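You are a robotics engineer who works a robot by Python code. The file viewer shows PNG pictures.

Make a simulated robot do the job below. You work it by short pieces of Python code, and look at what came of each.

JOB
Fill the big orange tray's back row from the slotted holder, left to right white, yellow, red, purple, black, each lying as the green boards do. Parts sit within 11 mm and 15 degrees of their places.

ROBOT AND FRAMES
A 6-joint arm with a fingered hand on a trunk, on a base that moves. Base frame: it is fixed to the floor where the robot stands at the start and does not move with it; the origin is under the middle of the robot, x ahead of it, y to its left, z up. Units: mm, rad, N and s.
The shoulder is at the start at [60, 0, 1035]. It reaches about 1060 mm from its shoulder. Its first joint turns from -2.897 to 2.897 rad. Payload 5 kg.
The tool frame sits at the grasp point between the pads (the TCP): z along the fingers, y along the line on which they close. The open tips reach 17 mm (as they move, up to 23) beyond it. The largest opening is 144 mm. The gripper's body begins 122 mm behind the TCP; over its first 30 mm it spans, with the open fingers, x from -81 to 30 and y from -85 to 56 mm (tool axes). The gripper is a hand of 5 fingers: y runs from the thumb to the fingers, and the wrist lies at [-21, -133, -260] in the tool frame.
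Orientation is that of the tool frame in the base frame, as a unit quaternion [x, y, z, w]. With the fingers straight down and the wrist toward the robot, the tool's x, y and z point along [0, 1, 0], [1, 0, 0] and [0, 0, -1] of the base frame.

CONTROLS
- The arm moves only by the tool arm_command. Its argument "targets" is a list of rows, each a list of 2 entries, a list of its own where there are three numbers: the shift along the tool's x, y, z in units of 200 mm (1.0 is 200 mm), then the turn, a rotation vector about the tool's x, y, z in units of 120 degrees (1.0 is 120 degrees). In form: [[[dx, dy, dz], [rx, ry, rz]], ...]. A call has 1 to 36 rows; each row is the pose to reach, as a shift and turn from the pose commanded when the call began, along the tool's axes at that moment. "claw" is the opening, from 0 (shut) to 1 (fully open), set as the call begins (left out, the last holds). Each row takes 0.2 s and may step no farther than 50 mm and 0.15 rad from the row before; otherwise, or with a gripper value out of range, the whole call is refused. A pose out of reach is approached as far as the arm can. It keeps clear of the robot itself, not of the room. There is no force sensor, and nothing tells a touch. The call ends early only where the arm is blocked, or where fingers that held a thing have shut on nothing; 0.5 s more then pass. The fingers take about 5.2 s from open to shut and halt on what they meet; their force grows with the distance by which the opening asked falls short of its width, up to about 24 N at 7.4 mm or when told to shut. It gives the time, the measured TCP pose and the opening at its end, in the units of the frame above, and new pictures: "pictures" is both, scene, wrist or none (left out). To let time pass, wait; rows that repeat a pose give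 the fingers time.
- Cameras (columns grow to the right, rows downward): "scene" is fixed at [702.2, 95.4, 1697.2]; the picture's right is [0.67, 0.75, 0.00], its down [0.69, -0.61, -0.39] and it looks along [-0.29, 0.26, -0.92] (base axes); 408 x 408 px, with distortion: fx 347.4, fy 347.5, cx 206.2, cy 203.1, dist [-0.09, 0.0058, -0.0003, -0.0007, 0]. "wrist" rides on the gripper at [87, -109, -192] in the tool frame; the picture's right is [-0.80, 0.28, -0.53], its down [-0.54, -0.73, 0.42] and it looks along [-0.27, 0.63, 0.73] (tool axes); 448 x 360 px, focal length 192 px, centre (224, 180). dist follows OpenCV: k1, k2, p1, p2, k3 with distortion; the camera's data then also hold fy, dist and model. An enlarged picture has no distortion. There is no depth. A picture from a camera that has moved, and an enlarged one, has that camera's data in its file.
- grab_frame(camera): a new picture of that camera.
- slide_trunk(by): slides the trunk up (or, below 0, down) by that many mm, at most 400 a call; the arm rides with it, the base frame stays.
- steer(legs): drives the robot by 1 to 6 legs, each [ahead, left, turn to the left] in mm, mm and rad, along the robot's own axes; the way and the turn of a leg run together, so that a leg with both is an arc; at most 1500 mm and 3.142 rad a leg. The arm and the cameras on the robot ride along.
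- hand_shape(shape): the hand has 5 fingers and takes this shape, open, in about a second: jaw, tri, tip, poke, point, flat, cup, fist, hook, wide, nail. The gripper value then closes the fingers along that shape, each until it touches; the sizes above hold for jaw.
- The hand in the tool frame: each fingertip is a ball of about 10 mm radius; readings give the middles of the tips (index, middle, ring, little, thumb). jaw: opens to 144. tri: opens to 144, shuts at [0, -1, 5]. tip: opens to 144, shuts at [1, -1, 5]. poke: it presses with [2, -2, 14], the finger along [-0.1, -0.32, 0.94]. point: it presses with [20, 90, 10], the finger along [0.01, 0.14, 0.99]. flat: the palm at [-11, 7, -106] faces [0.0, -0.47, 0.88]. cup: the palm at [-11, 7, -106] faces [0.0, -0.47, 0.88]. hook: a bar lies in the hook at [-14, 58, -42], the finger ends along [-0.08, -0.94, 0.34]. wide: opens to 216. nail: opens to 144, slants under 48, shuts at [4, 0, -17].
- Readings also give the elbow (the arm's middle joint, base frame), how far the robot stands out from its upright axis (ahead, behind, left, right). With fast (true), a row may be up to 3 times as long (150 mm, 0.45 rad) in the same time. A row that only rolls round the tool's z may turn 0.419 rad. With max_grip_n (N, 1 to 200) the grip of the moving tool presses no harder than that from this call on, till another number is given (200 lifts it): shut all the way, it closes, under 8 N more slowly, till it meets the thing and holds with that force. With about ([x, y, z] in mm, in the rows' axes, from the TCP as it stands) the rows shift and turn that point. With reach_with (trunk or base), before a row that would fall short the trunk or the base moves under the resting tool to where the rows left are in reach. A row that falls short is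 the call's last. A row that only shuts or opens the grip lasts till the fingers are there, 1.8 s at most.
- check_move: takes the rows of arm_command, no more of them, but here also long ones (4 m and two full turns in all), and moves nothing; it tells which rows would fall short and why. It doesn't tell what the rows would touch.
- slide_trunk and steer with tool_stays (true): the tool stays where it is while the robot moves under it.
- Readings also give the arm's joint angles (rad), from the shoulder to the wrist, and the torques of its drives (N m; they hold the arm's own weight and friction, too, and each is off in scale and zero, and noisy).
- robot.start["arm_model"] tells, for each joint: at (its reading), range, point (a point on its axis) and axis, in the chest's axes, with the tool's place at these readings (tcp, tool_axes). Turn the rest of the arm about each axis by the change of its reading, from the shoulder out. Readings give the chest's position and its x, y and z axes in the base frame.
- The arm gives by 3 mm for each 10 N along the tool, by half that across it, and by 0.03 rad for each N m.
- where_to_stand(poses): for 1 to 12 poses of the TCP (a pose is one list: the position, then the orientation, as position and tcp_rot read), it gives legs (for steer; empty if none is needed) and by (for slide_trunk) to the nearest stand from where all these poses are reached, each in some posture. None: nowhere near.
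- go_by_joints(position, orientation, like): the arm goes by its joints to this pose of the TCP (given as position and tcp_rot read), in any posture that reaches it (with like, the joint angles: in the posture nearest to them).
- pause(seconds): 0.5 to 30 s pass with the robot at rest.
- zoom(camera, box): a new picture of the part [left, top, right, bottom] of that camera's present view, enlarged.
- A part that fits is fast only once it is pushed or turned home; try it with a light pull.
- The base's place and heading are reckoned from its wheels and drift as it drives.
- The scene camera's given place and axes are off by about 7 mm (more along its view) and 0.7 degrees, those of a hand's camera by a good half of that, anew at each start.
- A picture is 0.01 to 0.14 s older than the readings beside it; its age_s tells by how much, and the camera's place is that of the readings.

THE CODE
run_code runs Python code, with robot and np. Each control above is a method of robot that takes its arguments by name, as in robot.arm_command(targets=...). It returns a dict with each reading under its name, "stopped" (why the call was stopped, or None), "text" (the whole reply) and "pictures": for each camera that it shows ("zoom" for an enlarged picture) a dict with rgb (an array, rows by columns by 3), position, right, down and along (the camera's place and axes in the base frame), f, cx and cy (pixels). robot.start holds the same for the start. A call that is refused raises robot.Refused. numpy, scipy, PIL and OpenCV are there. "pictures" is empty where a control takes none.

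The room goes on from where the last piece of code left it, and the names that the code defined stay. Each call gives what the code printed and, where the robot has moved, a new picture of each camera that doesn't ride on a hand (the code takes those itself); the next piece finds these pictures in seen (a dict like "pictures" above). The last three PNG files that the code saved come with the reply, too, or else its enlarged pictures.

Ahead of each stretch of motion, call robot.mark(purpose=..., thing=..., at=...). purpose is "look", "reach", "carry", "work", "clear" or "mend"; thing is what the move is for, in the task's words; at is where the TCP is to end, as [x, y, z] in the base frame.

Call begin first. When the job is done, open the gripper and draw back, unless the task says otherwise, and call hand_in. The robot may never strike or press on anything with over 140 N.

Request:
begin()

```text
The code runs in /workdir/runs/start0.
time: 0.0
position: [196.7, 384.2, 959.9]
tcp_rot: [0.707, 0.707, -0.001, 0.0]
opening: 144.1
shape: jaw
fingertips: [[8.7, 81.3, 5.6], [-16.3, 82.2, 5.6], [-38.6, 83.7, 0.0], [-60.9, 80.9, -25.7], [0.1, -82.8, 2.6]]
joint angles: [-1.56, -0.152, 0.0, 2.239, -1.103, 1.368, 1.506]
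joint torques: [0.15, -14.58, 0.03, -14.2, -2.0, -0.12, -0.04]
elbow: [59.1, -14.2, 1391.4]
trunk travel left (down, up): [-444.0, 146.0]
robot x, y, heading: [2.2, -0.1, 0.005]
stands out: [319.0, 319.0, 489.0, 319.0]
chest position: [-1.0, 0.7, 1034.7]
chest axes: [[1.0, 0.0, 0.0002], [0.0, 1.0, -0.0012], [-0.0002, 0.0012, 1.0]]
at 0 s; pictures: scene
```

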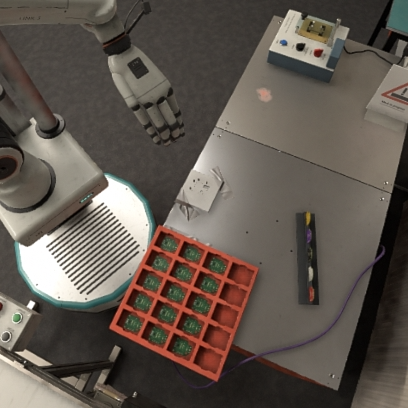

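```python
print(robot.start.keys())
for k,v in robot.start.items():
    if k not in('pictures',): print(k,v)
from PIL import Image
z=robot.zoom(camera='scene',box=[100,215,270,385])
print(z.keys(), {k:v for k,v in z['pictures']['zoom'].items() if k!='rgb'}, z['pictures']['zoom']['rgb'].shape)
zt=z['pictures']['zoom']
z=robot.zoom(camera='scene',box=[255,205,360,310]); zh=z['pictures']['zoom']
w=robot.grab_frame(camera='wrist')['pictures']['wrist']
Image.fromarray(zt['rgb']).save('a.png');Image.fromarray(zh['rgb']).save('b.png');Image.fromarray(w['rgb']).save('c.png')
```

```text
dict_keys(['stopped', 'text', 'time', 'position', 'tcp_rot', 'opening', 'shape', 'fingertips', 'joint angles', 'joint torques', 'elbow', 'trunk travel left (down, up)', 'robot x, y, heading', 'stands out', 'chest position', 'chest axes', 'pictures', 'arm_model'])
stopped None
text time: 0.0
position: [196.7, 384.2, 959.9]
tcp_rot: [0.707, 0.707, -0.001, 0.0]
opening: 144.1
shape: jaw
fingertips: [[8.7, 81.3, 5.6], [-16.3, 82.2, 5.6], [-38.6, 83.7, 0.0], [-60.9, 80.9, -25.7], [0.1, -82.8, 2.6]]
joint angles: [-1.56, -0.152, 0.0, 2.239, -1.103, 1.368, 1.506]
joint torques: [0.15, -14.58, 0.03, -14.2, -2.0, -0.12, -0.04]
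elbow: [59.1, -14.2, 1391.4]
trunk travel left (down, up): [-444.0, 146.0]
robot x, y, heading: [2.2, -0.1, 0.005]
stands out: [319.0, 319.0, 489.0, 319.0]
chest position: [-1.0, 0.7, 1034.7]
chest axes: [[1.0, 0.0, 0.0002], [0.0, 1.0, -0.0012], [-0.0002, 0.0012, 1.0]]
time 0.0
position [196.7, 384.2, 959.9]
tcp_rot [0.707, 0.707, -0.001, 0.0]
opening 144.1
shape jaw
fingertips [[8.7, 81.3, 5.6], [-16.3, 82.2, 5.6], [-38.6, 83.7, 0.0], [-60.9, 80.9, -25.7], [0.1, -82.8, 2.6]]
joint angles [-1.56, -0.152, 0.0, 2.239, -1.103, 1.368, 1.506]
joint torques [0.15, -14.58, 0.03, -14.2, -2.0, -0.12, -0.04]
elbow [59.1, -14.2, 1391.4]
trunk travel left (down, up) [-444.0, 146.0]
robot x, y, heading [2.2, -0.1, 0.005]
stands out [319.0, 319.0, 489.0, 319.0]
chest position [-1.0, 0.7, 1034.7]
chest axes [[1.0, 0.0, 0.0002], [0.0, 1.0, -0.0012], [-0.0002, 0.0012, 1.0]]
arm_model {'at': [-1.55963, -0.15115, 0.0, 2.23943, -1.10392, 1.36816, 1.5057], 'range': [[-2.86234, 2.86234], [-1.46608, 2.05949], [0.0, 0.0], [0.03491, 2.56563], [-2.86234, 2.86234], [-2.86234, 2.86234], [-3.00197, 3.00197]], 'point': [[60.2, -1.1, -171.4], [60.3, -1.3, 0.2], [60.1, -17.4, 105.1], [60.2, -16.3, 355.8], [61.7, 117.2, 325.0], [64.3, 359.8, 187.3], [106.4, 359.9, 131.4]], 'axis': [[-0.0002, 0.0012, -1.0], [-0.9999, 0.0111, 0.0003], [0.0, 0.0, 0.0], [-0.9999, 0.0111, 0.0003], [0.0095, 0.8697, -0.4936], [-0.3894, 0.0577, -0.9193], [0.6016, 0.0012, -0.7988]], 'slides': [False, False, False, False, False, False, False], 'tcp': [197.6, 381.5, -72.9], 'tool_axes': [[0.0, 1.0, 0.0015], [1.0, 0.0, -0.0003], [-0.0003, 0.0015, -1.0]]}
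dict_keys(['stopped', 'text', '2.31 times; it has an f, cx and cy of its own', 'pictures']) {'position': array([ 702.2,   95.4, 1697.2]), 'right': array([0.6665, 0.7455, 0.    ]), 'down': array([ 0.6869, -0.6141, -0.3888]), 'along': array([-0.2898,  0.2591, -0.9213]), 'f': 803.3, 'cx': 254.8, 'cy': -27.7, 'age_s': 0.081} (408, 408, 3)
at 0 s; pictures: a.png, b.png, c.png
```

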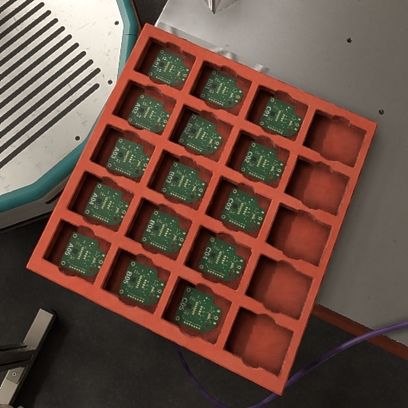

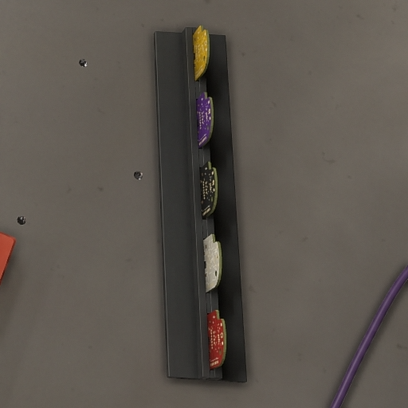

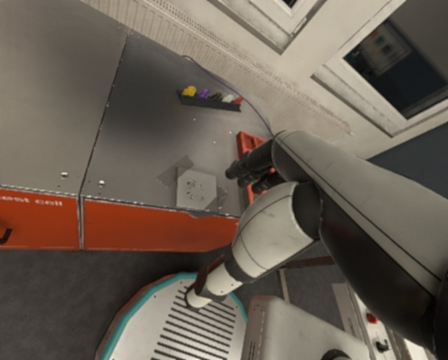

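```python
def zoom(cam,box):
    return robot.zoom(camera=cam,box=box)['pictures']['zoom']
def save(p,name,s=2):
    a=p['rgb'] if isinstance(p,dict) else p
    im=Image.fromarray(a); im=im.resize((int(im.width*s),int(im.height*s)),Image.BICUBIC); im.save(name)
z1=zoom('scene',[277,205,337,265]); z2=zoom('scene',[280,252,340,312]); z3=zoom('scene',[185,245,255,315])
save(z1,'a.png');save(z2,'b.png');save(z3,'c.png')
for z in (z1,z2,z3): print({k:v for k,v in z.items() if k!='rgb'})
```

```text
{'position': array([ 702.2,   95.4, 1697.2]), 'right': array([0.6665, 0.7455, 0.    ]), 'down': array([ 0.6869, -0.6141, -0.3888]), 'along': array([-0.2898,  0.2591, -0.9213]), 'f': 2287.7, 'cx': -468.4, 'cy': -9.5, 'age_s': 0.081}
{'position': array([ 702.2,   95.4, 1697.2]), 'right': array([0.6665, 0.7455, 0.    ]), 'down': array([ 0.6869, -0.6141, -0.3888]), 'along': array([-0.2898,  0.2591, -0.9213]), 'f': 2256.4, 'cx': -482.8, 'cy': -318.1, 'age_s': 0.081}
{'position': array([ 702.2,   95.4, 1697.2]), 'right': array([0.6665, 0.7455, 0.    ]), 'down': array([ 0.6869, -0.6141, -0.3888]), 'along': array([-0.2898,  0.2591, -0.9213]), 'f': 1990.7, 'cx': 123.4, 'cy': -240.8, 'age_s': 0.081}
at 0 s; pictures: a.png, b.png, c.png
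```

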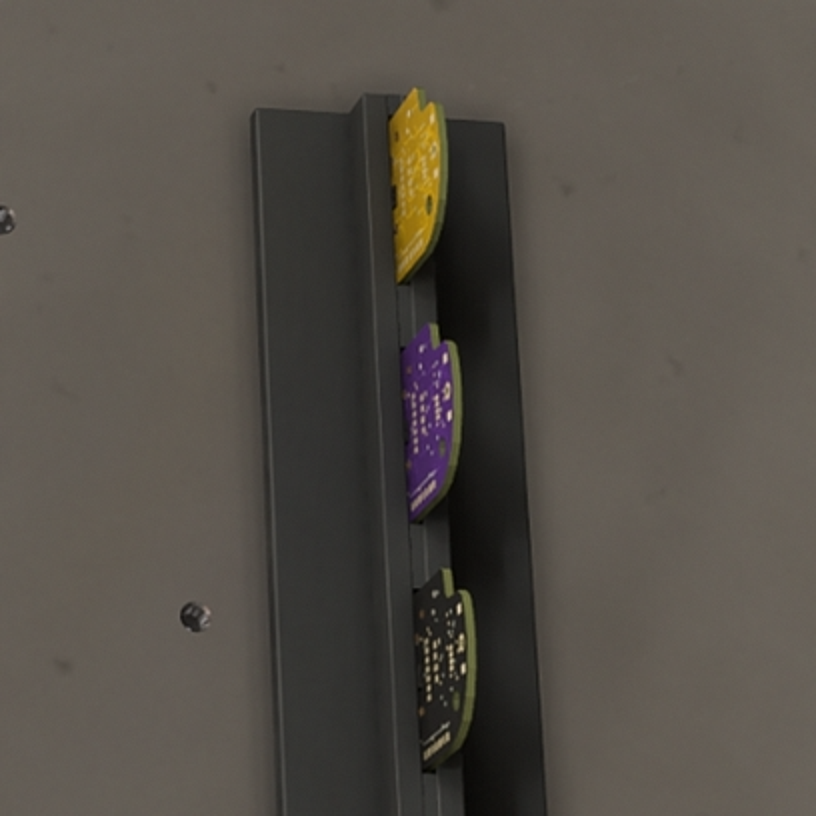

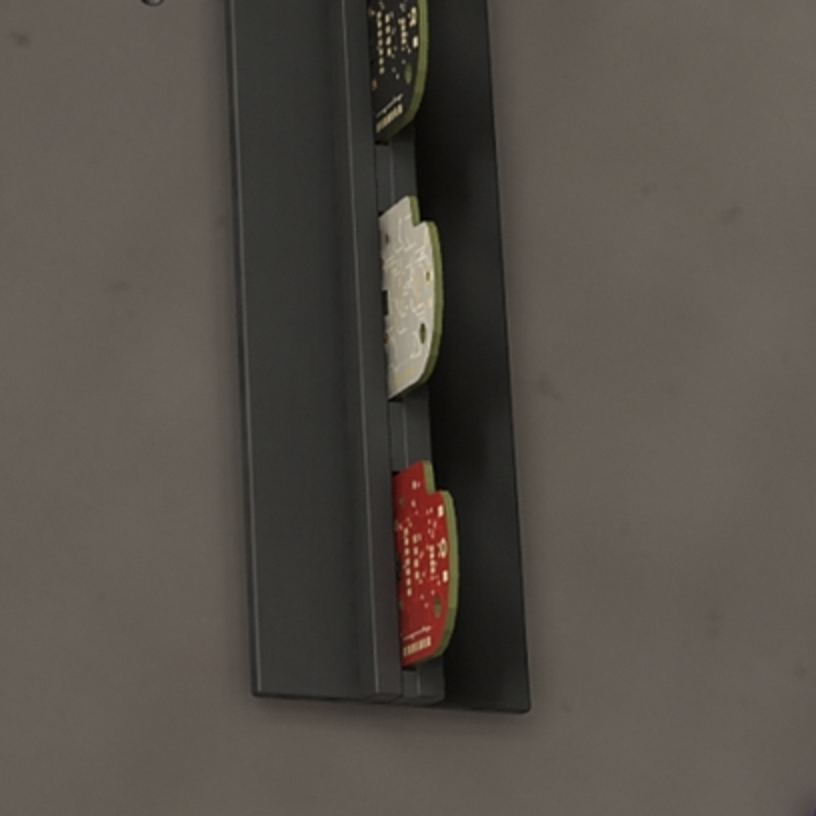

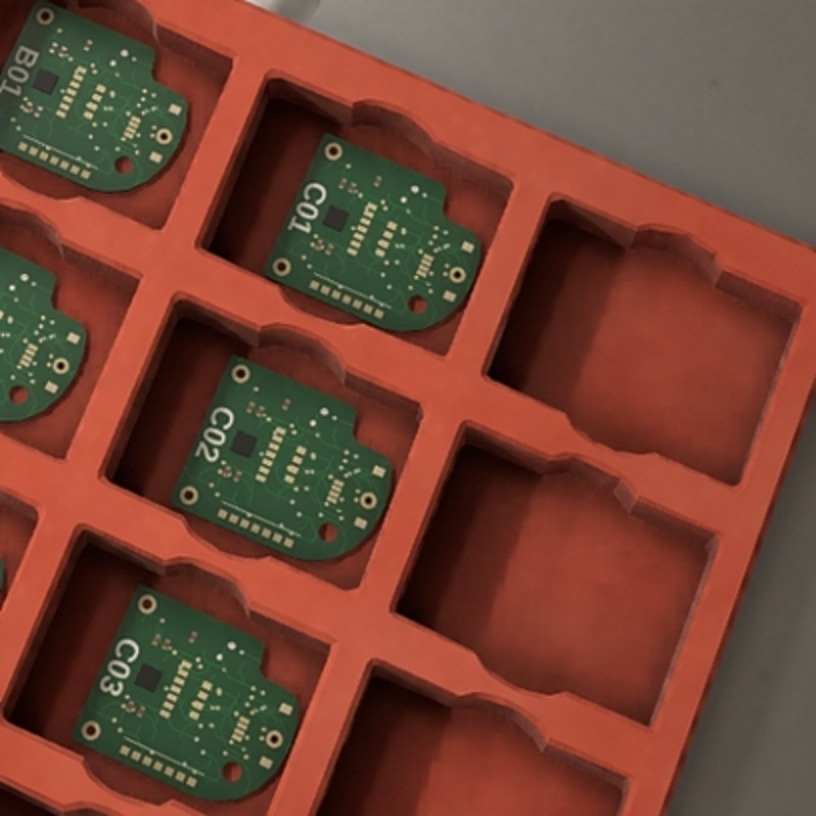

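```python
w1=zoom('wrist',[170,60,250,135]); w2=zoom('wrist',[150,120,260,225]); w3=zoom('wrist',[40,0,280,230])
save(w1,'a.png');save(w2,'b.png');save(w3,'c.png')
for z in (w1,w2,w3): print({k:v for k,v in z.items() if k!='rgb'},z['rgb'].shape)
```

```text
{'position': array([  89. ,  471.6, 1151.8]), 'right': array([ 0.2842, -0.7949,  0.5361]), 'down': array([-0.725 , -0.5441, -0.4224]), 'along': array([ 0.6274, -0.2686, -0.7309]), 'f': 924.2, 'cx': 291.2, 'cy': 576.0, 'age_s': 0.022} (360, 448, 3)
{'position': array([  89. ,  471.6, 1151.8]), 'right': array([ 0.2842, -0.7949,  0.5361]), 'down': array([-0.725 , -0.5441, -0.4224]), 'along': array([ 0.6274, -0.2686, -0.7309]), 'f': 660.1, 'cx': 289.1, 'cy': 205.7, 'age_s': 0.022} (360, 448, 3)
{'position': array([  89. ,  471.6, 1151.8]), 'right': array([ 0.2842, -0.7949,  0.5361]), 'down': array([-0.725 , -0.5441, -0.4224]), 'along': array([ 0.6274, -0.2686, -0.7309]), 'f': 301.4, 'cx': 324.2, 'cy': 281.7, 'age_s': 0.022} (360, 448, 3)
at 0 s; pictures: a.png, b.png, c.png
```

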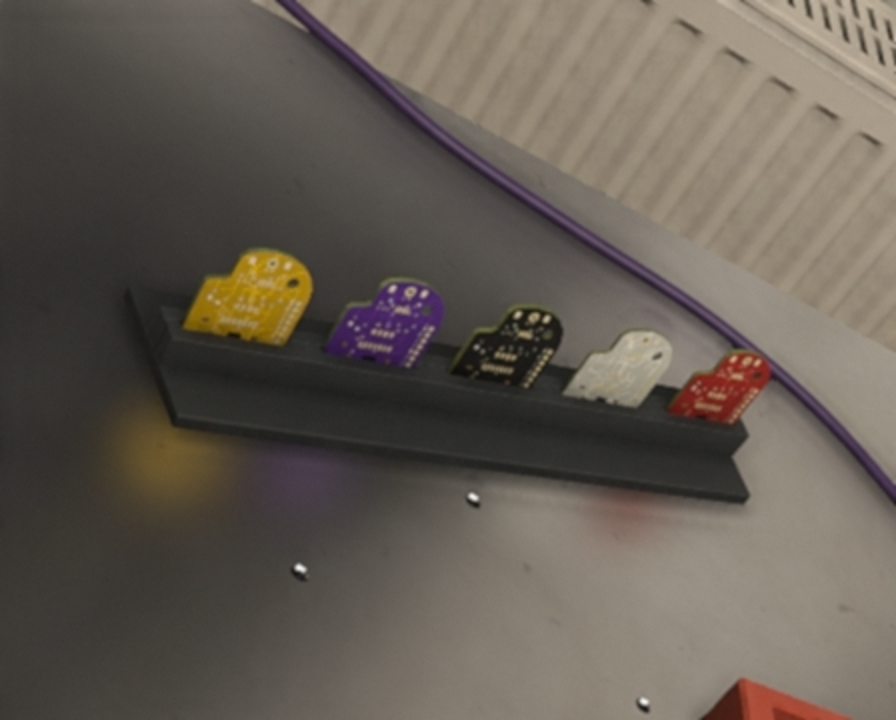

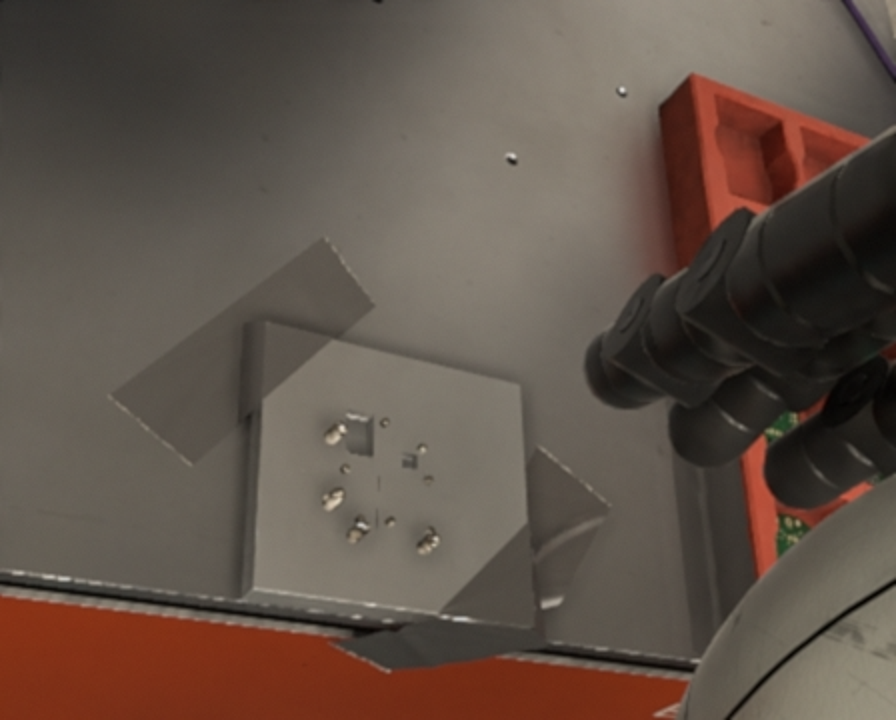

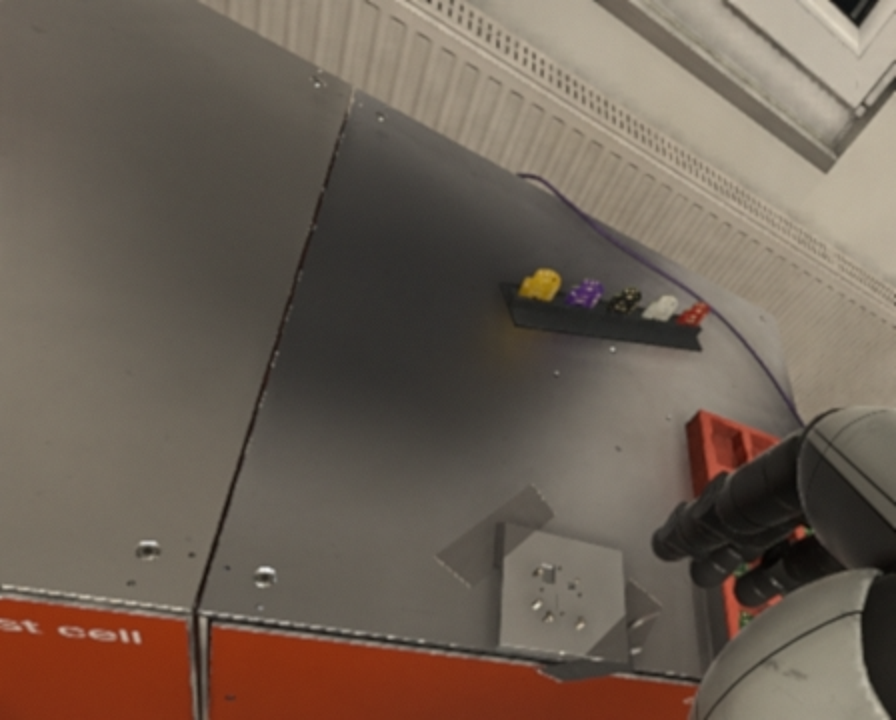

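```python
z4=zoom('scene',[168,155,238,225]); z5=zoom('scene',[225,205,295,275]); z6=zoom('scene',[185,310,255,385])
save(z4,'a.png');save(z5,'b.png');save(z6,'c.png')
def ray(p,u,v,s=2):
    u=(u+0.5)/s-0.5; v=(v+0.5)/s-0.5
    d=p['along']+p['right']*(u-p['cx'])/p['f']+p['down']*(v-p['cy'])/p['f']
    return np.array(p['position'],float), d/np.linalg.norm(d)
def tri(*rs):
    A=np.zeros((3,3));b=np.zeros(3)
    for o,d in rs:
        M=np.eye(3)-np.outer(d,d);A+=M;b+=M@o
    x=np.linalg.solve(A,b)
    return x.round(1),[round(float(np.linalg.norm(np.cross(x-o,d))),1) for o,d in rs]
def onz(r,z):
    o,d=r; return o+d*(z-o[2])/d[2]
def proj(p,X,s=2):
    X=np.atleast_2d(X)-p['position']; z=X@p['along']
    u=X@p['right']/z*p['f']+p['cx']; v=X@p['down']/z*p['f']+p['cy']
    return np.stack([(u+.5)*s-.5,(v+.5)*s-.5],1)
np.set_printoptions(suppress=True,precision=3,linewidth=150)
print(tri(ray(z1,196,617),ray(w1,473,498)))
print(tri(ray(z1,2,219),ray(w1,300,571)))
print(tri(ray(z1,256,110),ray(w1,177,421)))
print(tri(ray(z2,254,693),ray(w1,748,495)))
print('yellow hole',tri(ray(z1,429,205),ray(w1,293,283)))
print('white hole',tri(ray(z2,423,333),ray(w1,657,355)))
print('tray corner',tri(ray(zt,376,123,1),ray(w2,693,73)))
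```

```text
(array([673.8, 450.3, 737.2]), [2.2, 2.2])
(array([582.8, 484.8, 737.3]), [1.7, 1.7])
(array([602.9, 544. , 740.2]), [0.9, 0.9])
(array([788.6, 356.5, 741.2]), [3.0, 3.0])
yellow hole (array([646.4, 537.9, 779.2]), [1.5, 1.5])
white hole (array([760. , 423.4, 779.1]), [2.1, 2.1])
tray corner (array([646.6, 337.6, 767.4]), [2.5, 2.5])
at 0 s; pictures: a.png, b.png, c.png
```

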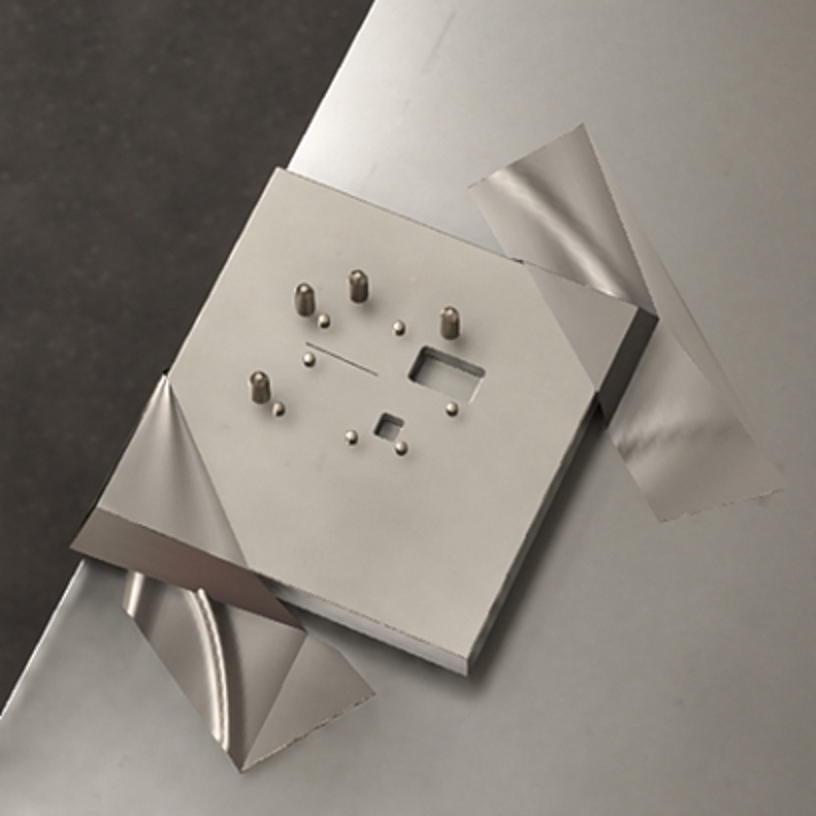

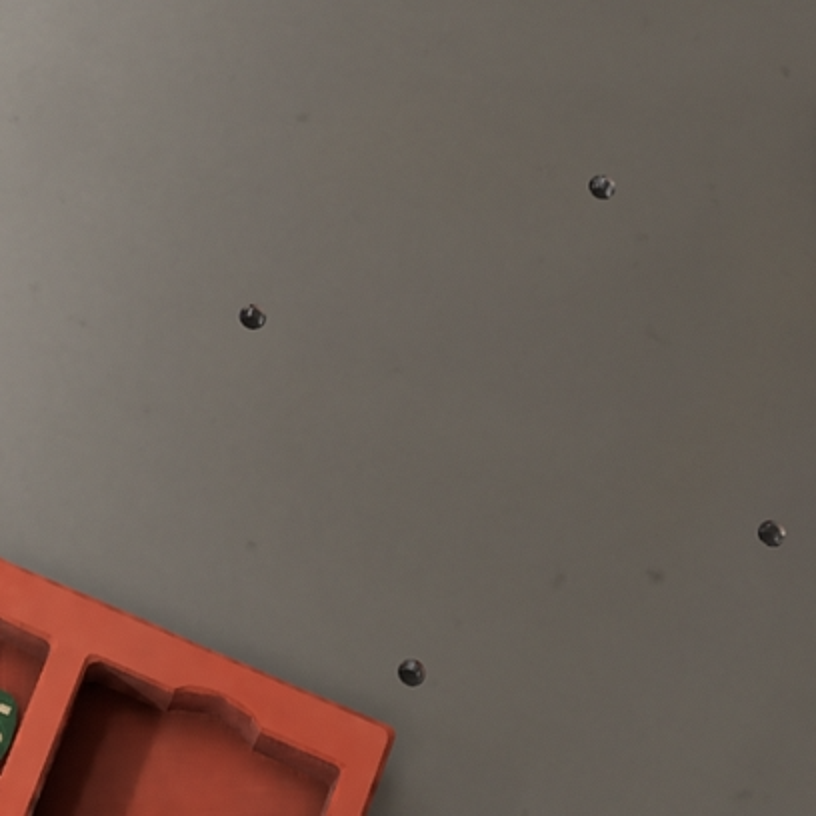

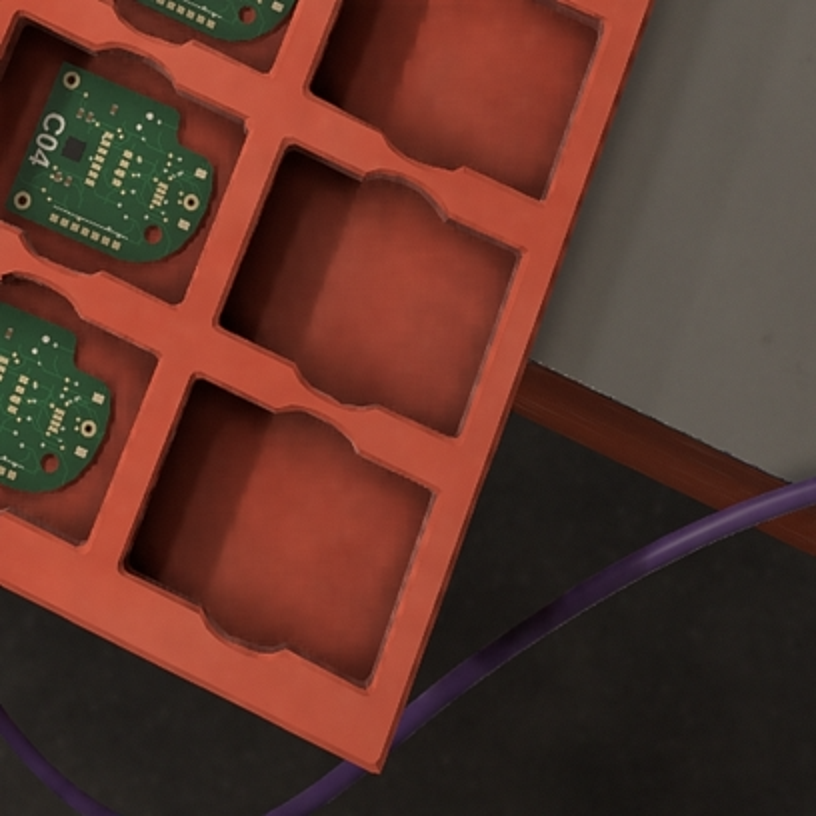

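```python
import cv2
from PIL import ImageDraw
def ortho(p,x0,x1,y0,y1,z,res=3,grid=20):
    # up = +x , left = +y
    xs=np.arange(x1,x0,-1/res); ys=np.arange(y1,y0,-1/res)
    X,Y=np.meshgrid(xs,ys,indexing='ij')
    P=np.stack([X.ravel(),Y.ravel(),np.full(X.size,z)],1)
    uv=proj(p,P,1).reshape(X.shape+(2,)).astype(np.float32)
    im=cv2.remap(p['rgb'],uv[...,0],uv[...,1],cv2.INTER_CUBIC)
    im=Image.fromarray(im);d=ImageDraw.Draw(im,'RGBA')
    for x in range(int(np.ceil(x0/grid))*grid,int(x1),grid):
        d.line([(0,(x1-x)*res),(im.width,(x1-x)*res)],fill=(0,255,255,60));d.text((0,(x1-x)*res),str(x))
    for y in range(int(np.ceil(y0/grid))*grid,int(y1),grid):
        d.line([((y1-y)*res,0),((y1-y)*res,im.height)],fill=(0,255,255,60));d.text(((y1-y)*res,0),str(y))
    return im
za=zoom('scene',[0,0,408,408])
ortho(za,-100,1100,-250,1050,737,0.8,100).save('a.png')
ortho(zt,380,820,-130,360,767,2,20).save('b.png')
ortho(zh,560,860,320,620,757,3,20).save('c.png')
for n,(u,v) in dict(bl=(376,123),br=(279,396),fr=(26,266),fl=(146,24)).items(): print(n,onz(ray(zt,u,v,1),767))
```

```text
bl [645.712 335.26  767.   ]
br [778.659  60.428 767.   ]
fr [502.337 -60.089 767.   ]
fl [372.059 211.985 767.   ]
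at 0 s; pictures: a.png, b.png, c.png
```

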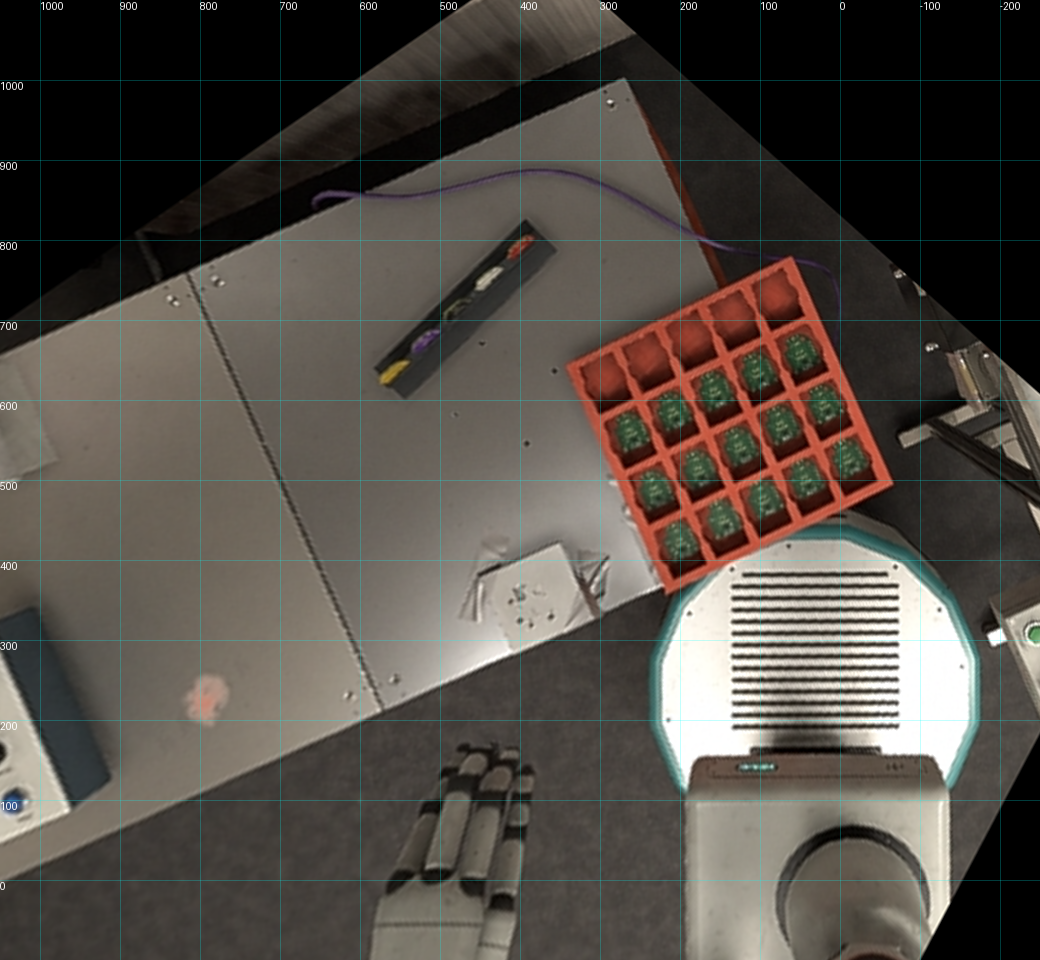

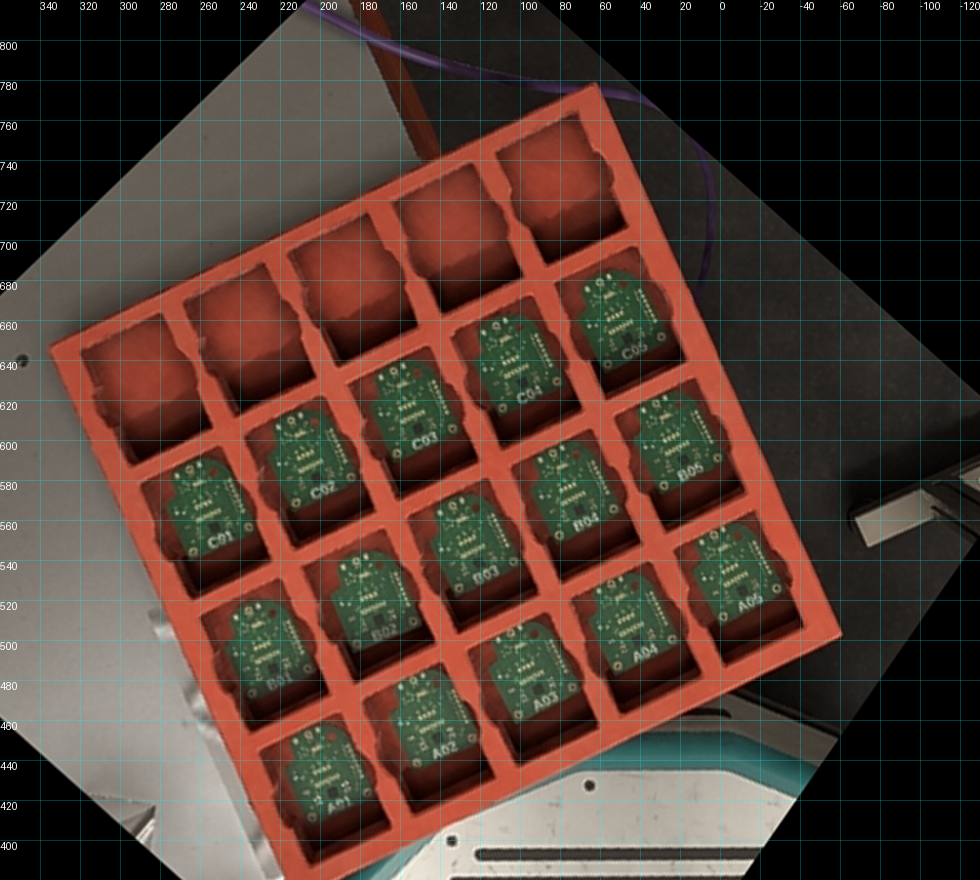

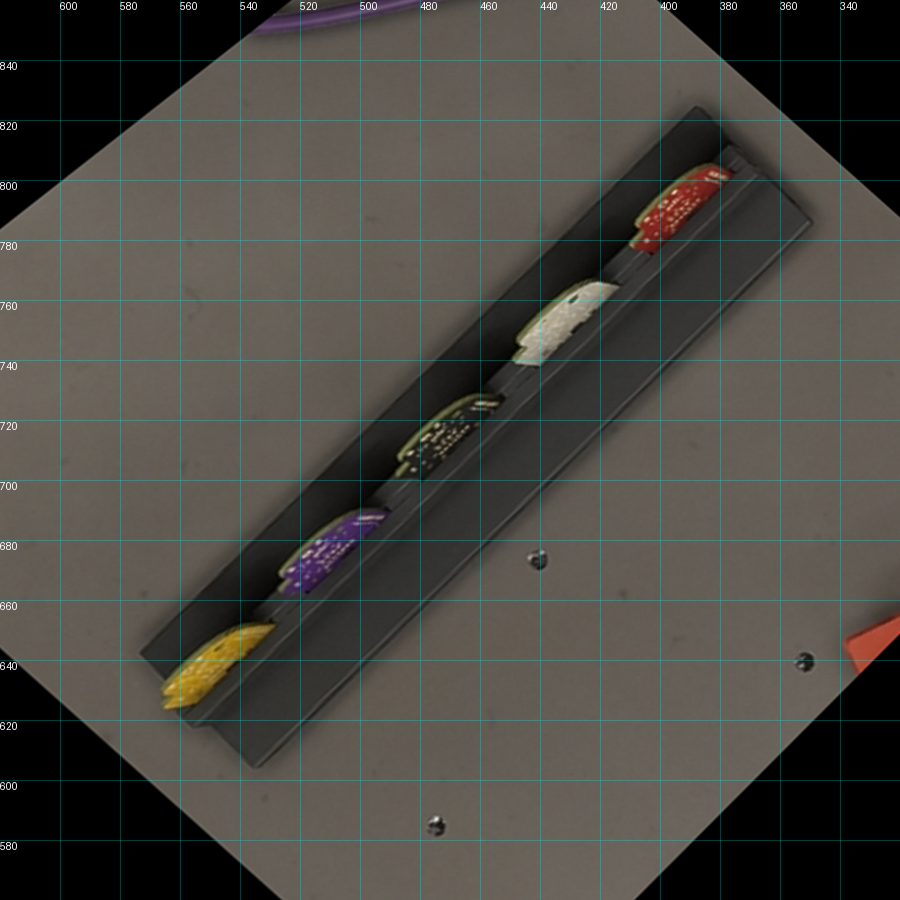

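```python
def crop(p,box,s=6,g=0.6,name=None,grid=0):
    a=p['rgb'][box[1]:box[3],box[0]:box[2]].astype(float)/255
    a=(a**g); a=(a/a.max()*255).astype(np.uint8)
    im=Image.fromarray(a); im=im.resize((im.width*s,im.height*s),Image.BICUBIC)
    if name: im.save(name)
    return im
z7=zoom('scene',[222,254,262,294]); z8=zoom('scene',[150,222,190,262]); w4=zoom('wrist',[232,125,267,155])
crop(z7,[0,0,408,408],2,0.6,'a.png');crop(z8,[0,0,408,408],2,0.6,'b.png');crop(w4,[0,0,448,360],2,0.6,'c.png')
for z in (z7,z8,w4): print(z['f'],z['cx'],z['cy'])
```

```text
3482.7 -157.7 -511.2
3520.0 572.1 -191.8
2310.4 -82.0 660.0
at 0 s; pictures: a.png, b.png, c.png
```

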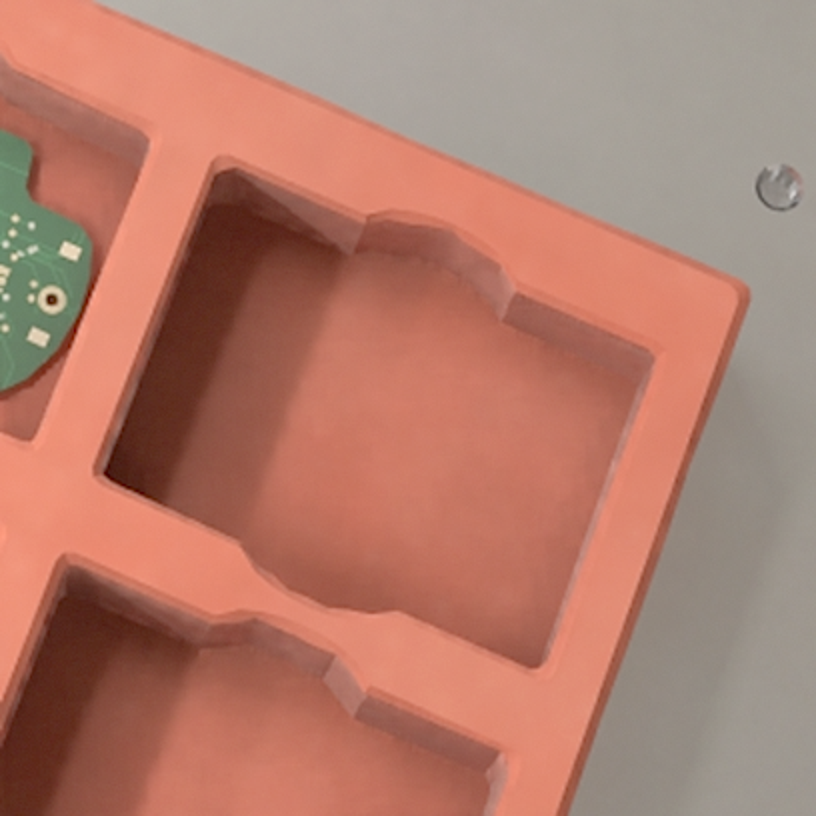

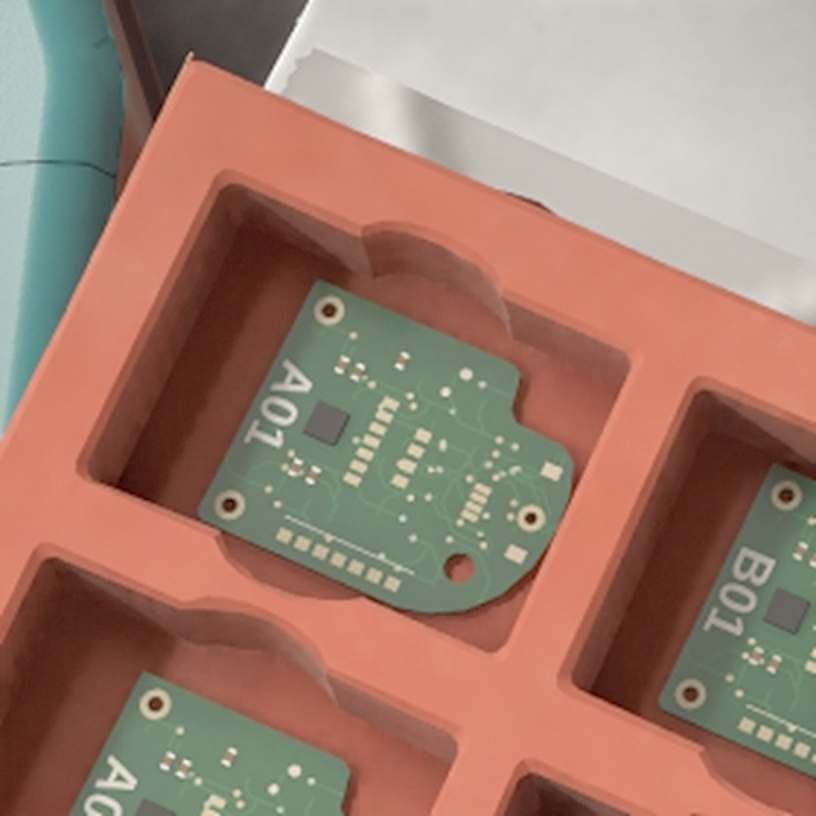

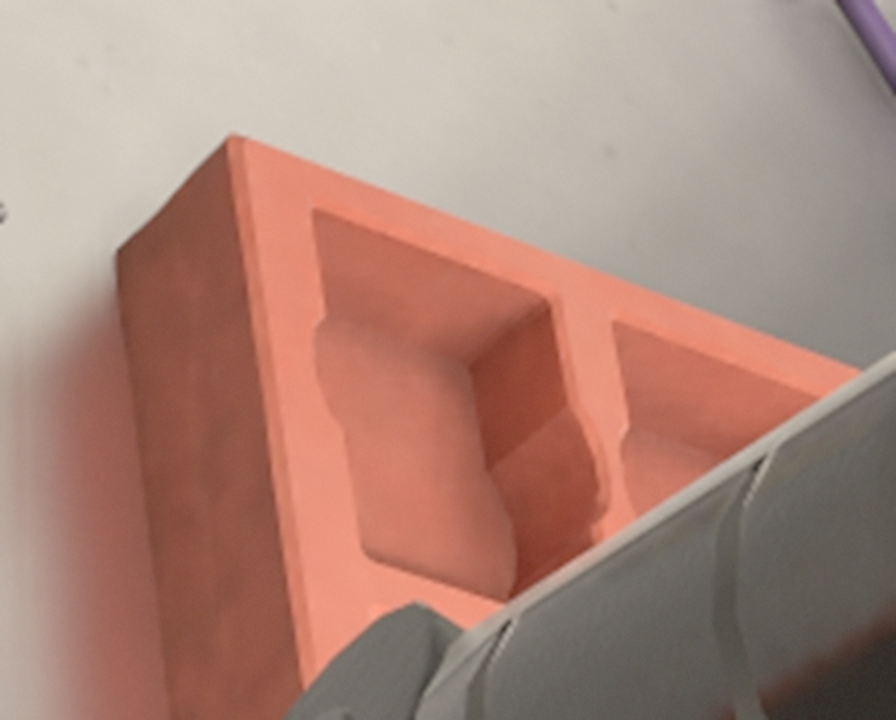

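```python
print('corner top',tri(ray(z7,745,286),ray(w4,234,135)))
P,_=tri(ray(z7,543,669),ray(w4,551,294));print('pocket far right top',P,_)
print('pocket far left top',tri(ray(z7,656,350),ray(w4,313,207)))
def onvert(r,P):
    return tri(r,(np.array(P,float),np.array([0,0,1.])))
print('pocket bottom',onvert(ray(w4,468,368),P))
C,_=tri(ray(z7,745,286),ray(w4,234,135))
print('tray bottom',onvert(ray(w4,117,256),C))
# scene depth
Q=onz(ray(z7,515,290),767); print(Q,onvert(ray(z7,502,321),Q))
# green board outline
zb=748
pts=dict(bl=(317,281),br=(198,517),notch_o=(520,368),notch_i=(513,418),tl=(567,450),t1=(573,490),t2=(555,545),t3=(520,585),t4=(470,609),t5=(420,613),t6=(385,604),h1=(329,311),h2=(229,505),h3=(531,518),H=(459,568),chip=(326,423))
W={k:onz(ray(z8,*v),zb) for k,v in pts.items()}
ex=W['h2']-W['h1'];ex/=np.linalg.norm(ex);ey=np.cross([0,0,1],ex);o=(W['bl']+W['br'])/2
print(ex,ey)
for k in W: print(k,((W[k]-o)@ex).round(1),((W[k]-o)@ey).round(1))
for v in [(226,180),(632,355),(500,654),(86,476)]:
    q=onz(ray(z8,*v),767)-o;print('pocket',q@ex,q@ey)
for v in [(222,165),(655,352),(541,668),(102,473)]:
    q=onz(ray(z7,*v),767);print('pocket D1',q,q@ex,q@ey)
print('holder ridge L',tri(ray(z1,365,96),ray(w1,172,334)),'R',tri(ray(z2,378,694),ray(w1,746,436)))
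print('yellow h3',tri(ray(z1,434,151),ray(w1,271,263)),'purple',tri(ray(z1,448,390),ray(w1,410,292)),'black',tri(ray(z1,462,641),ray(w1,533,317)),'red',tri(ray(z2,443,547),ray(w1,748,360)))
```

```text
corner top (array([647.3, 338.1, 766.8]), [2.0, 2.0])
pocket far right top [665.5 282.1 767.1] [2.0, 2.0]
pocket far left top (array([645.4, 322.8, 766.9]), [1.9, 1.9])
pocket bottom (array([665.8, 283.1, 748.1]), [1.0, 1.0])
tray bottom (array([647.5, 338.9, 738.1]), [0.9, 0.9])
[626.425 312.637 767.   ] (array([626.6, 312.7, 748.1]), [0.2, 0.2])
[ 0.407 -0.914 -0.   ] [ 0.914  0.407 -0.   ]
bl -18.7 -0.2
br 18.7 0.2
notch_o -19.0 31.5
notch_i -12.1 33.8
tl -11.0 42.7
t1 -6.2 46.0
t2 1.9 47.2
t3 9.0 45.2
t4 14.9 40.5
t5 18.3 34.4
t6 19.1 29.4
h1 -15.4 3.3
h2 15.4 3.3
h3 -0.2 42.4
H 10.3 36.5
chip -0.7 10.3
pocket -22.05299295349074 -13.732522842996303
pocket -22.42602953205919 48.6403320107093
pocket 22.669284541101725 50.67643864198798
pocket 23.558089180766668 -11.803812952704405
pocket D1 [587.871 295.014 767.   ] -30.471447373291102 657.0365725307732
pocket D1 [644.873 320.755 767.   ] -30.80872488985373 719.5807839248088
pocket D1 [664.42 280.15 767.  ] 14.23615990635593 720.9263545123885
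pocket D1 [607.317 254.568 767.   ] 14.387235038524649 658.3552553569327
holder ridge L (array([618.3, 559.1, 754.3]), [1.9, 1.9]) R (array([804.2, 371.4, 752.5]), [2.4, 2.4])
yellow h3 (array([639.3, 545.6, 784.5]), [1.7, 1.7]) purple (array([676.9, 507.2, 784.9]), [1.5, 1.5]) black (array([714.6, 469.2, 784.8]), [1.8, 1.8]) red (array([790.3, 392.2, 785.6]), [2.1, 2.1])
at 0 s; pictures: none, as the robot has not moved
```

```python
robot.mark(purpose='reach',thing='white board',at=[753,431,785])
r=robot.hand_shape(shape='tip');print(r['text'])
w5=robot.grab_frame(camera='wrist')['pictures']['wrist']; save(w5,'a.png')
z9=zoom('scene',[95,35,210,150]); save(z9,'b.png')
```

```text
time: 0.9
position: [197.0, 384.2, 960.1]
tcp_rot: [0.708, 0.706, -0.001, 0.0]
opening: 140.1
shape: tip
fingertips: [[0.0, 75.6, 5.9], [-12.9, -5.3, -59.9], [-34.6, -10.2, -75.7], [-52.1, -13.0, -79.6], [0.1, -82.8, 2.6]]
joint angles: [-1.559, -0.15, 0.0, 2.238, -1.105, 1.37, 1.504]
joint torques: [0.17, -14.1, 0.06, -14.0, -1.92, -0.21, 0.0]
elbow: [57.9, -13.8, 1389.7]
trunk travel left (down, up): [-444.0, 146.0]
robot x, y, heading: [2.2, -0.1, 0.005]
stands out: [319.0, 319.0, 489.0, 319.0]
chest position: [-1.0, 0.7, 1034.7]
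chest axes: [[1.0, 0.0, 0.0003], [0.0, 1.0, -0.0012], [-0.0003, 0.0012, 1.0]]
at 1 s; pictures: scene, a.png, b.png
```

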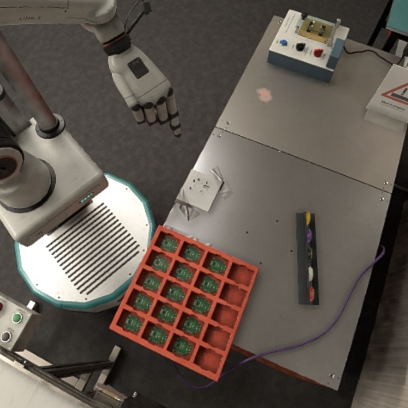

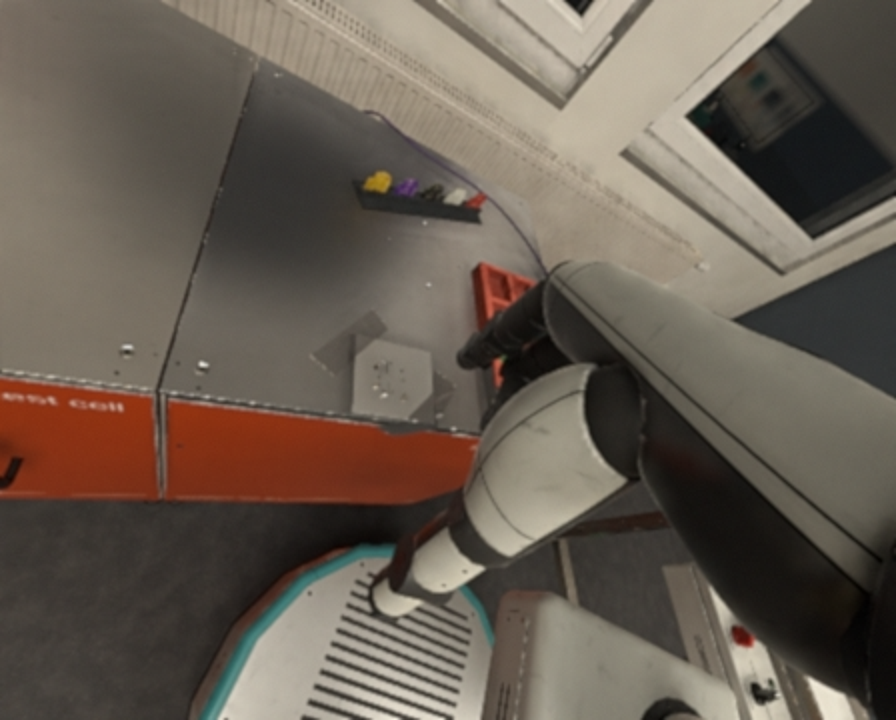

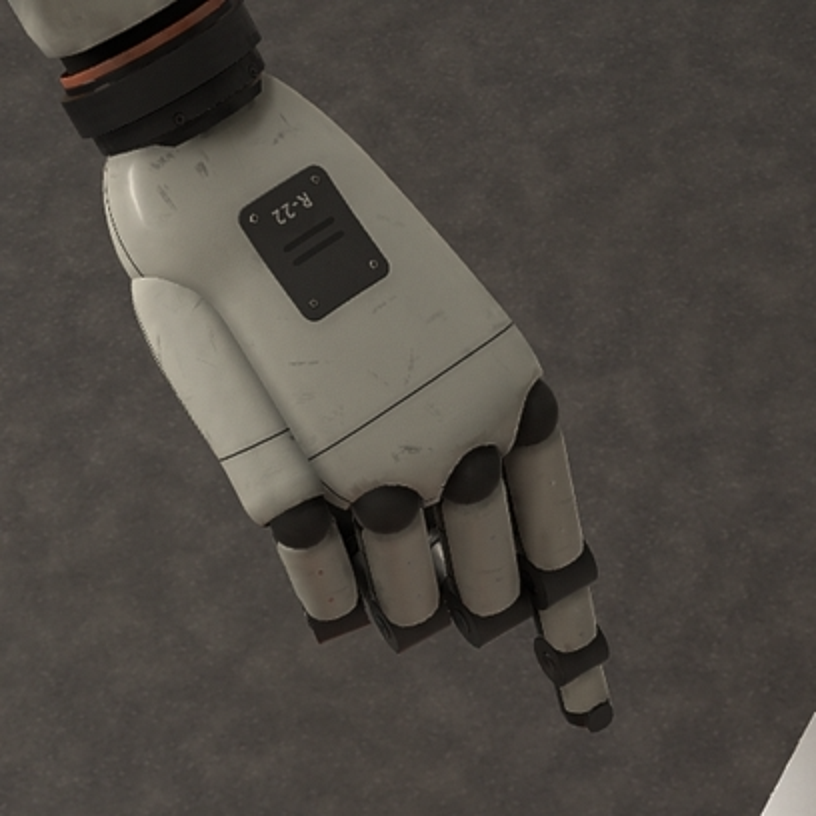

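```python
from scipy.spatial.transform import Rotation as Rot, Slerp
from scipy.interpolate import CubicSpline, PchipInterpolator
def Rtool(yaw,tilt=0):
    p,t=np.radians(yaw),np.radians(tilt)
    e=np.array([np.cos(p),np.sin(p),0]);u=np.array([0,0,1.])
    y=np.cos(t)*e-np.sin(t)*u; z=-np.sin(t)*e-np.cos(t)*u
    return Rot.from_matrix(np.stack([np.cross(y,z),y,z],1))
last=r
def meas(): return np.array(last['position'],float),Rot.from_quat(last['tcp_rot'])
cmd=meas()
def rows_from(poses,base=None):
    p0,R0=base or cmd
    return [[(R0.inv().apply(p-p0)/200).tolist(),((R0.inv()*R).as_rotvec()/np.radians(120)).tolist()] for p,R in poses]
def run(poses,claw=None,**k):
    global cmd,last
    a=dict(targets=rows_from(poses),**k)
    if claw is not None:a['claw']=claw
    last=robot.arm_command(**a)
    cmd=(np.array(poses[-1][0],float),poses[-1][1])
    m=meas()
    print('t',last['time'],'pos',m[0],'err',(m[0]-cmd[0]).round(1),'rot err',np.degrees((cmd[1].inv()*m[1]).as_rotvec()).round(2),'open',last['opening'],'stopped',last['stopped'],'tips',last['fingertips'][0],last['fingertips'][4])
    if last['stopped']: print(last['text']); cmd=m
    return last
def bez(ctrl,R1,n,R0=None,rs=(0,1)):
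    # smooth Bezier path from the commanded pose
    from math import comb
    C=np.array([cmd[0]]+[np.array(c,float) for c in ctrl]);m=len(C)-1
    tt=np.linspace(0,1,400);B=sum(comb(m,i)*(tt**i*(1-tt)**(m-i))[:,None]*C[i] for i in range(m+1))
    L=np.r_[0,np.cumsum(np.linalg.norm(np.diff(B,axis=0),axis=1))]+tt*1e-6;L/=L[-1]
    sl=Slerp([0,1],Rot.concatenate([cmd[1],R1]));out=[]
    for k in range(1,n+1):
        t=k/n;s=t*t*(3-2*t)
        p=np.array([np.interp(s,L,B[:,j]) for j in range(3)])
        q=np.clip((t-rs[0])/(rs[1]-rs[0]),0,1);q=q*q*(3-2*q)
        out.append((p,sl(q)))
    return out
def steps(poses):
    P=[cmd]+poses
    return max(np.linalg.norm(b[0]-a[0]) for a,b in zip(P,P[1:])),max((a[1].inv()*b[1]).magnitude() for a,b in zip(P,P[1:]))
Rp=Rtool(44.5);Rq=Rtool(24.7,30)
PS=[(np.array(p,float),R) for p,R in [([753,431,785],Rp),([628,289,785],Rq),([639,546,785],Rp),([653,236,785],Rq),([790,392,785],Rp),([725,80,785],Rq)]]
print(robot.check_move(targets=rows_from(PS))['text'])
print(robot.where_to_stand(poses=[list(map(float,p))+list(map(float,R.as_quat())) for p,R in PS])['text'])
```

```text
every row is in reach
fingertips at the last pose, as now bent (base frame): [[783.0, 107.0, 743.0], [756.0, 80.0, 841.0], [768.0, 60.0, 857.0], [774.0, 45.0, 862.0], [660.0, 50.0, 825.0]]
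legs: [[75.0, 0.0, 0.0]]
by: 0.0
at 1 s; pictures: scene
```

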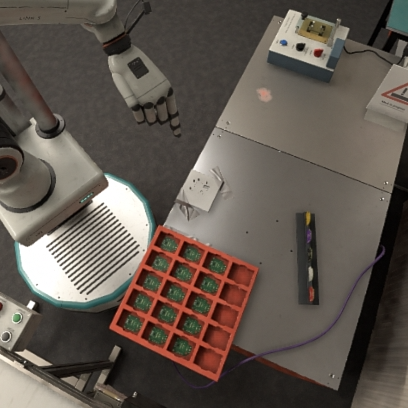

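```python
am=robot.start['arm_model']
chest=np.array(last['chest position']);CA=np.array(last['chest axes']).T
def fk(q):
    T=np.eye(4)
    for i in range(7):
        a=np.array(am['axis'][i]);
        if not a.any(): continue
        R=Rot.from_rotvec(a/np.linalg.norm(a)*(q[i]-am['at'][i])).as_matrix();p=np.array(am['point'][i])
        M=np.eye(4);M[:3,:3]=R;M[:3,3]=p-R@p;T=T@M
    return chest+CA@(T[:3,:3]@am['tcp']+T[:3,3]),Rot.from_matrix(CA@T[:3,:3]@np.array(am['tool_axes']).T)
from scipy.optimize import least_squares
def ik(p,R,q0):
    def f(q):
        a,B=fk(q);return np.r_[a-p,200*(B.inv()*R).as_rotvec(),0.01*(q-q0)]
    s=least_squares(f,q0);return s.x,np.linalg.norm(s.fun[:6])
q=np.array(last['joint angles']);pp=cmd
PS=[(np.array(p,float),R) for p,R in [([753,431,835],Rp),([753,431,785],Rp),([628,289,830],Rq),([628,289,785],Rq),([639,546,785],Rp),([653,236,785],Rq),([790,392,835],Rp),([790,392,785],Rp),([725,80,830],Rq),([725,80,785],Rq),([760,100,800],Rq)]]
for P in PS:
    sl=Slerp([0,1],Rot.concatenate([pp[1],P[1]]))
    for t in np.linspace(0.1,1,10): q,e=ik(pp[0]+(P[0]-pp[0])*t,sl(t),q)
    print(P[0],q,round(e,2));pp=P
print(robot.check_move(targets=rows_from(PS))['text'])
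```

```text
[753. 431. 835.] [-0.484  0.902 -0.     1.082  0.167  0.648 -0.688] 0.0
[753. 431. 785.] [-0.484  0.965 -0.     1.097  0.238  0.561 -0.72 ] 0.0
[628. 289. 830.] [-0.437  0.74  -0.     1.292 -0.317  1.158 -0.309] 0.0
[628. 289. 785.] [-0.437  0.797  0.     1.314 -0.287  1.063 -0.279] 0.0
[639. 546. 785.] [-0.72   0.875  0.     1.26  -0.01   0.42  -0.242] 0.0
[653. 236. 785.] [-0.348  0.805  0.     1.3   -0.276  1.071 -0.379] 0.0
[790. 392. 835.] [-0.412  0.962  0.     0.974  0.187  0.727 -0.794] 0.0
[790. 392. 785.] [-0.412  1.023 -0.     0.991  0.256  0.643 -0.825] 0.0
[725.  80. 830.] [-0.098  0.865 -0.     1.077 -0.31   1.276 -0.708] 0.0
[725.  80. 785.] [-0.098  0.916 -0.     1.103 -0.277  1.183 -0.681] 0.0
[760. 100. 800.] [-0.12   1.043  0.     0.836 -0.341  1.353 -0.708] 0.0
every row is in reach
fingertips at the last pose, as now bent (base frame): [[818.0, 127.0, 758.0], [790.0, 100.0, 857.0], [803.0, 80.0, 872.0], [809.0, 65.0, 877.0], [695.0, 70.0, 840.0]]
at 1 s; pictures: scene
```

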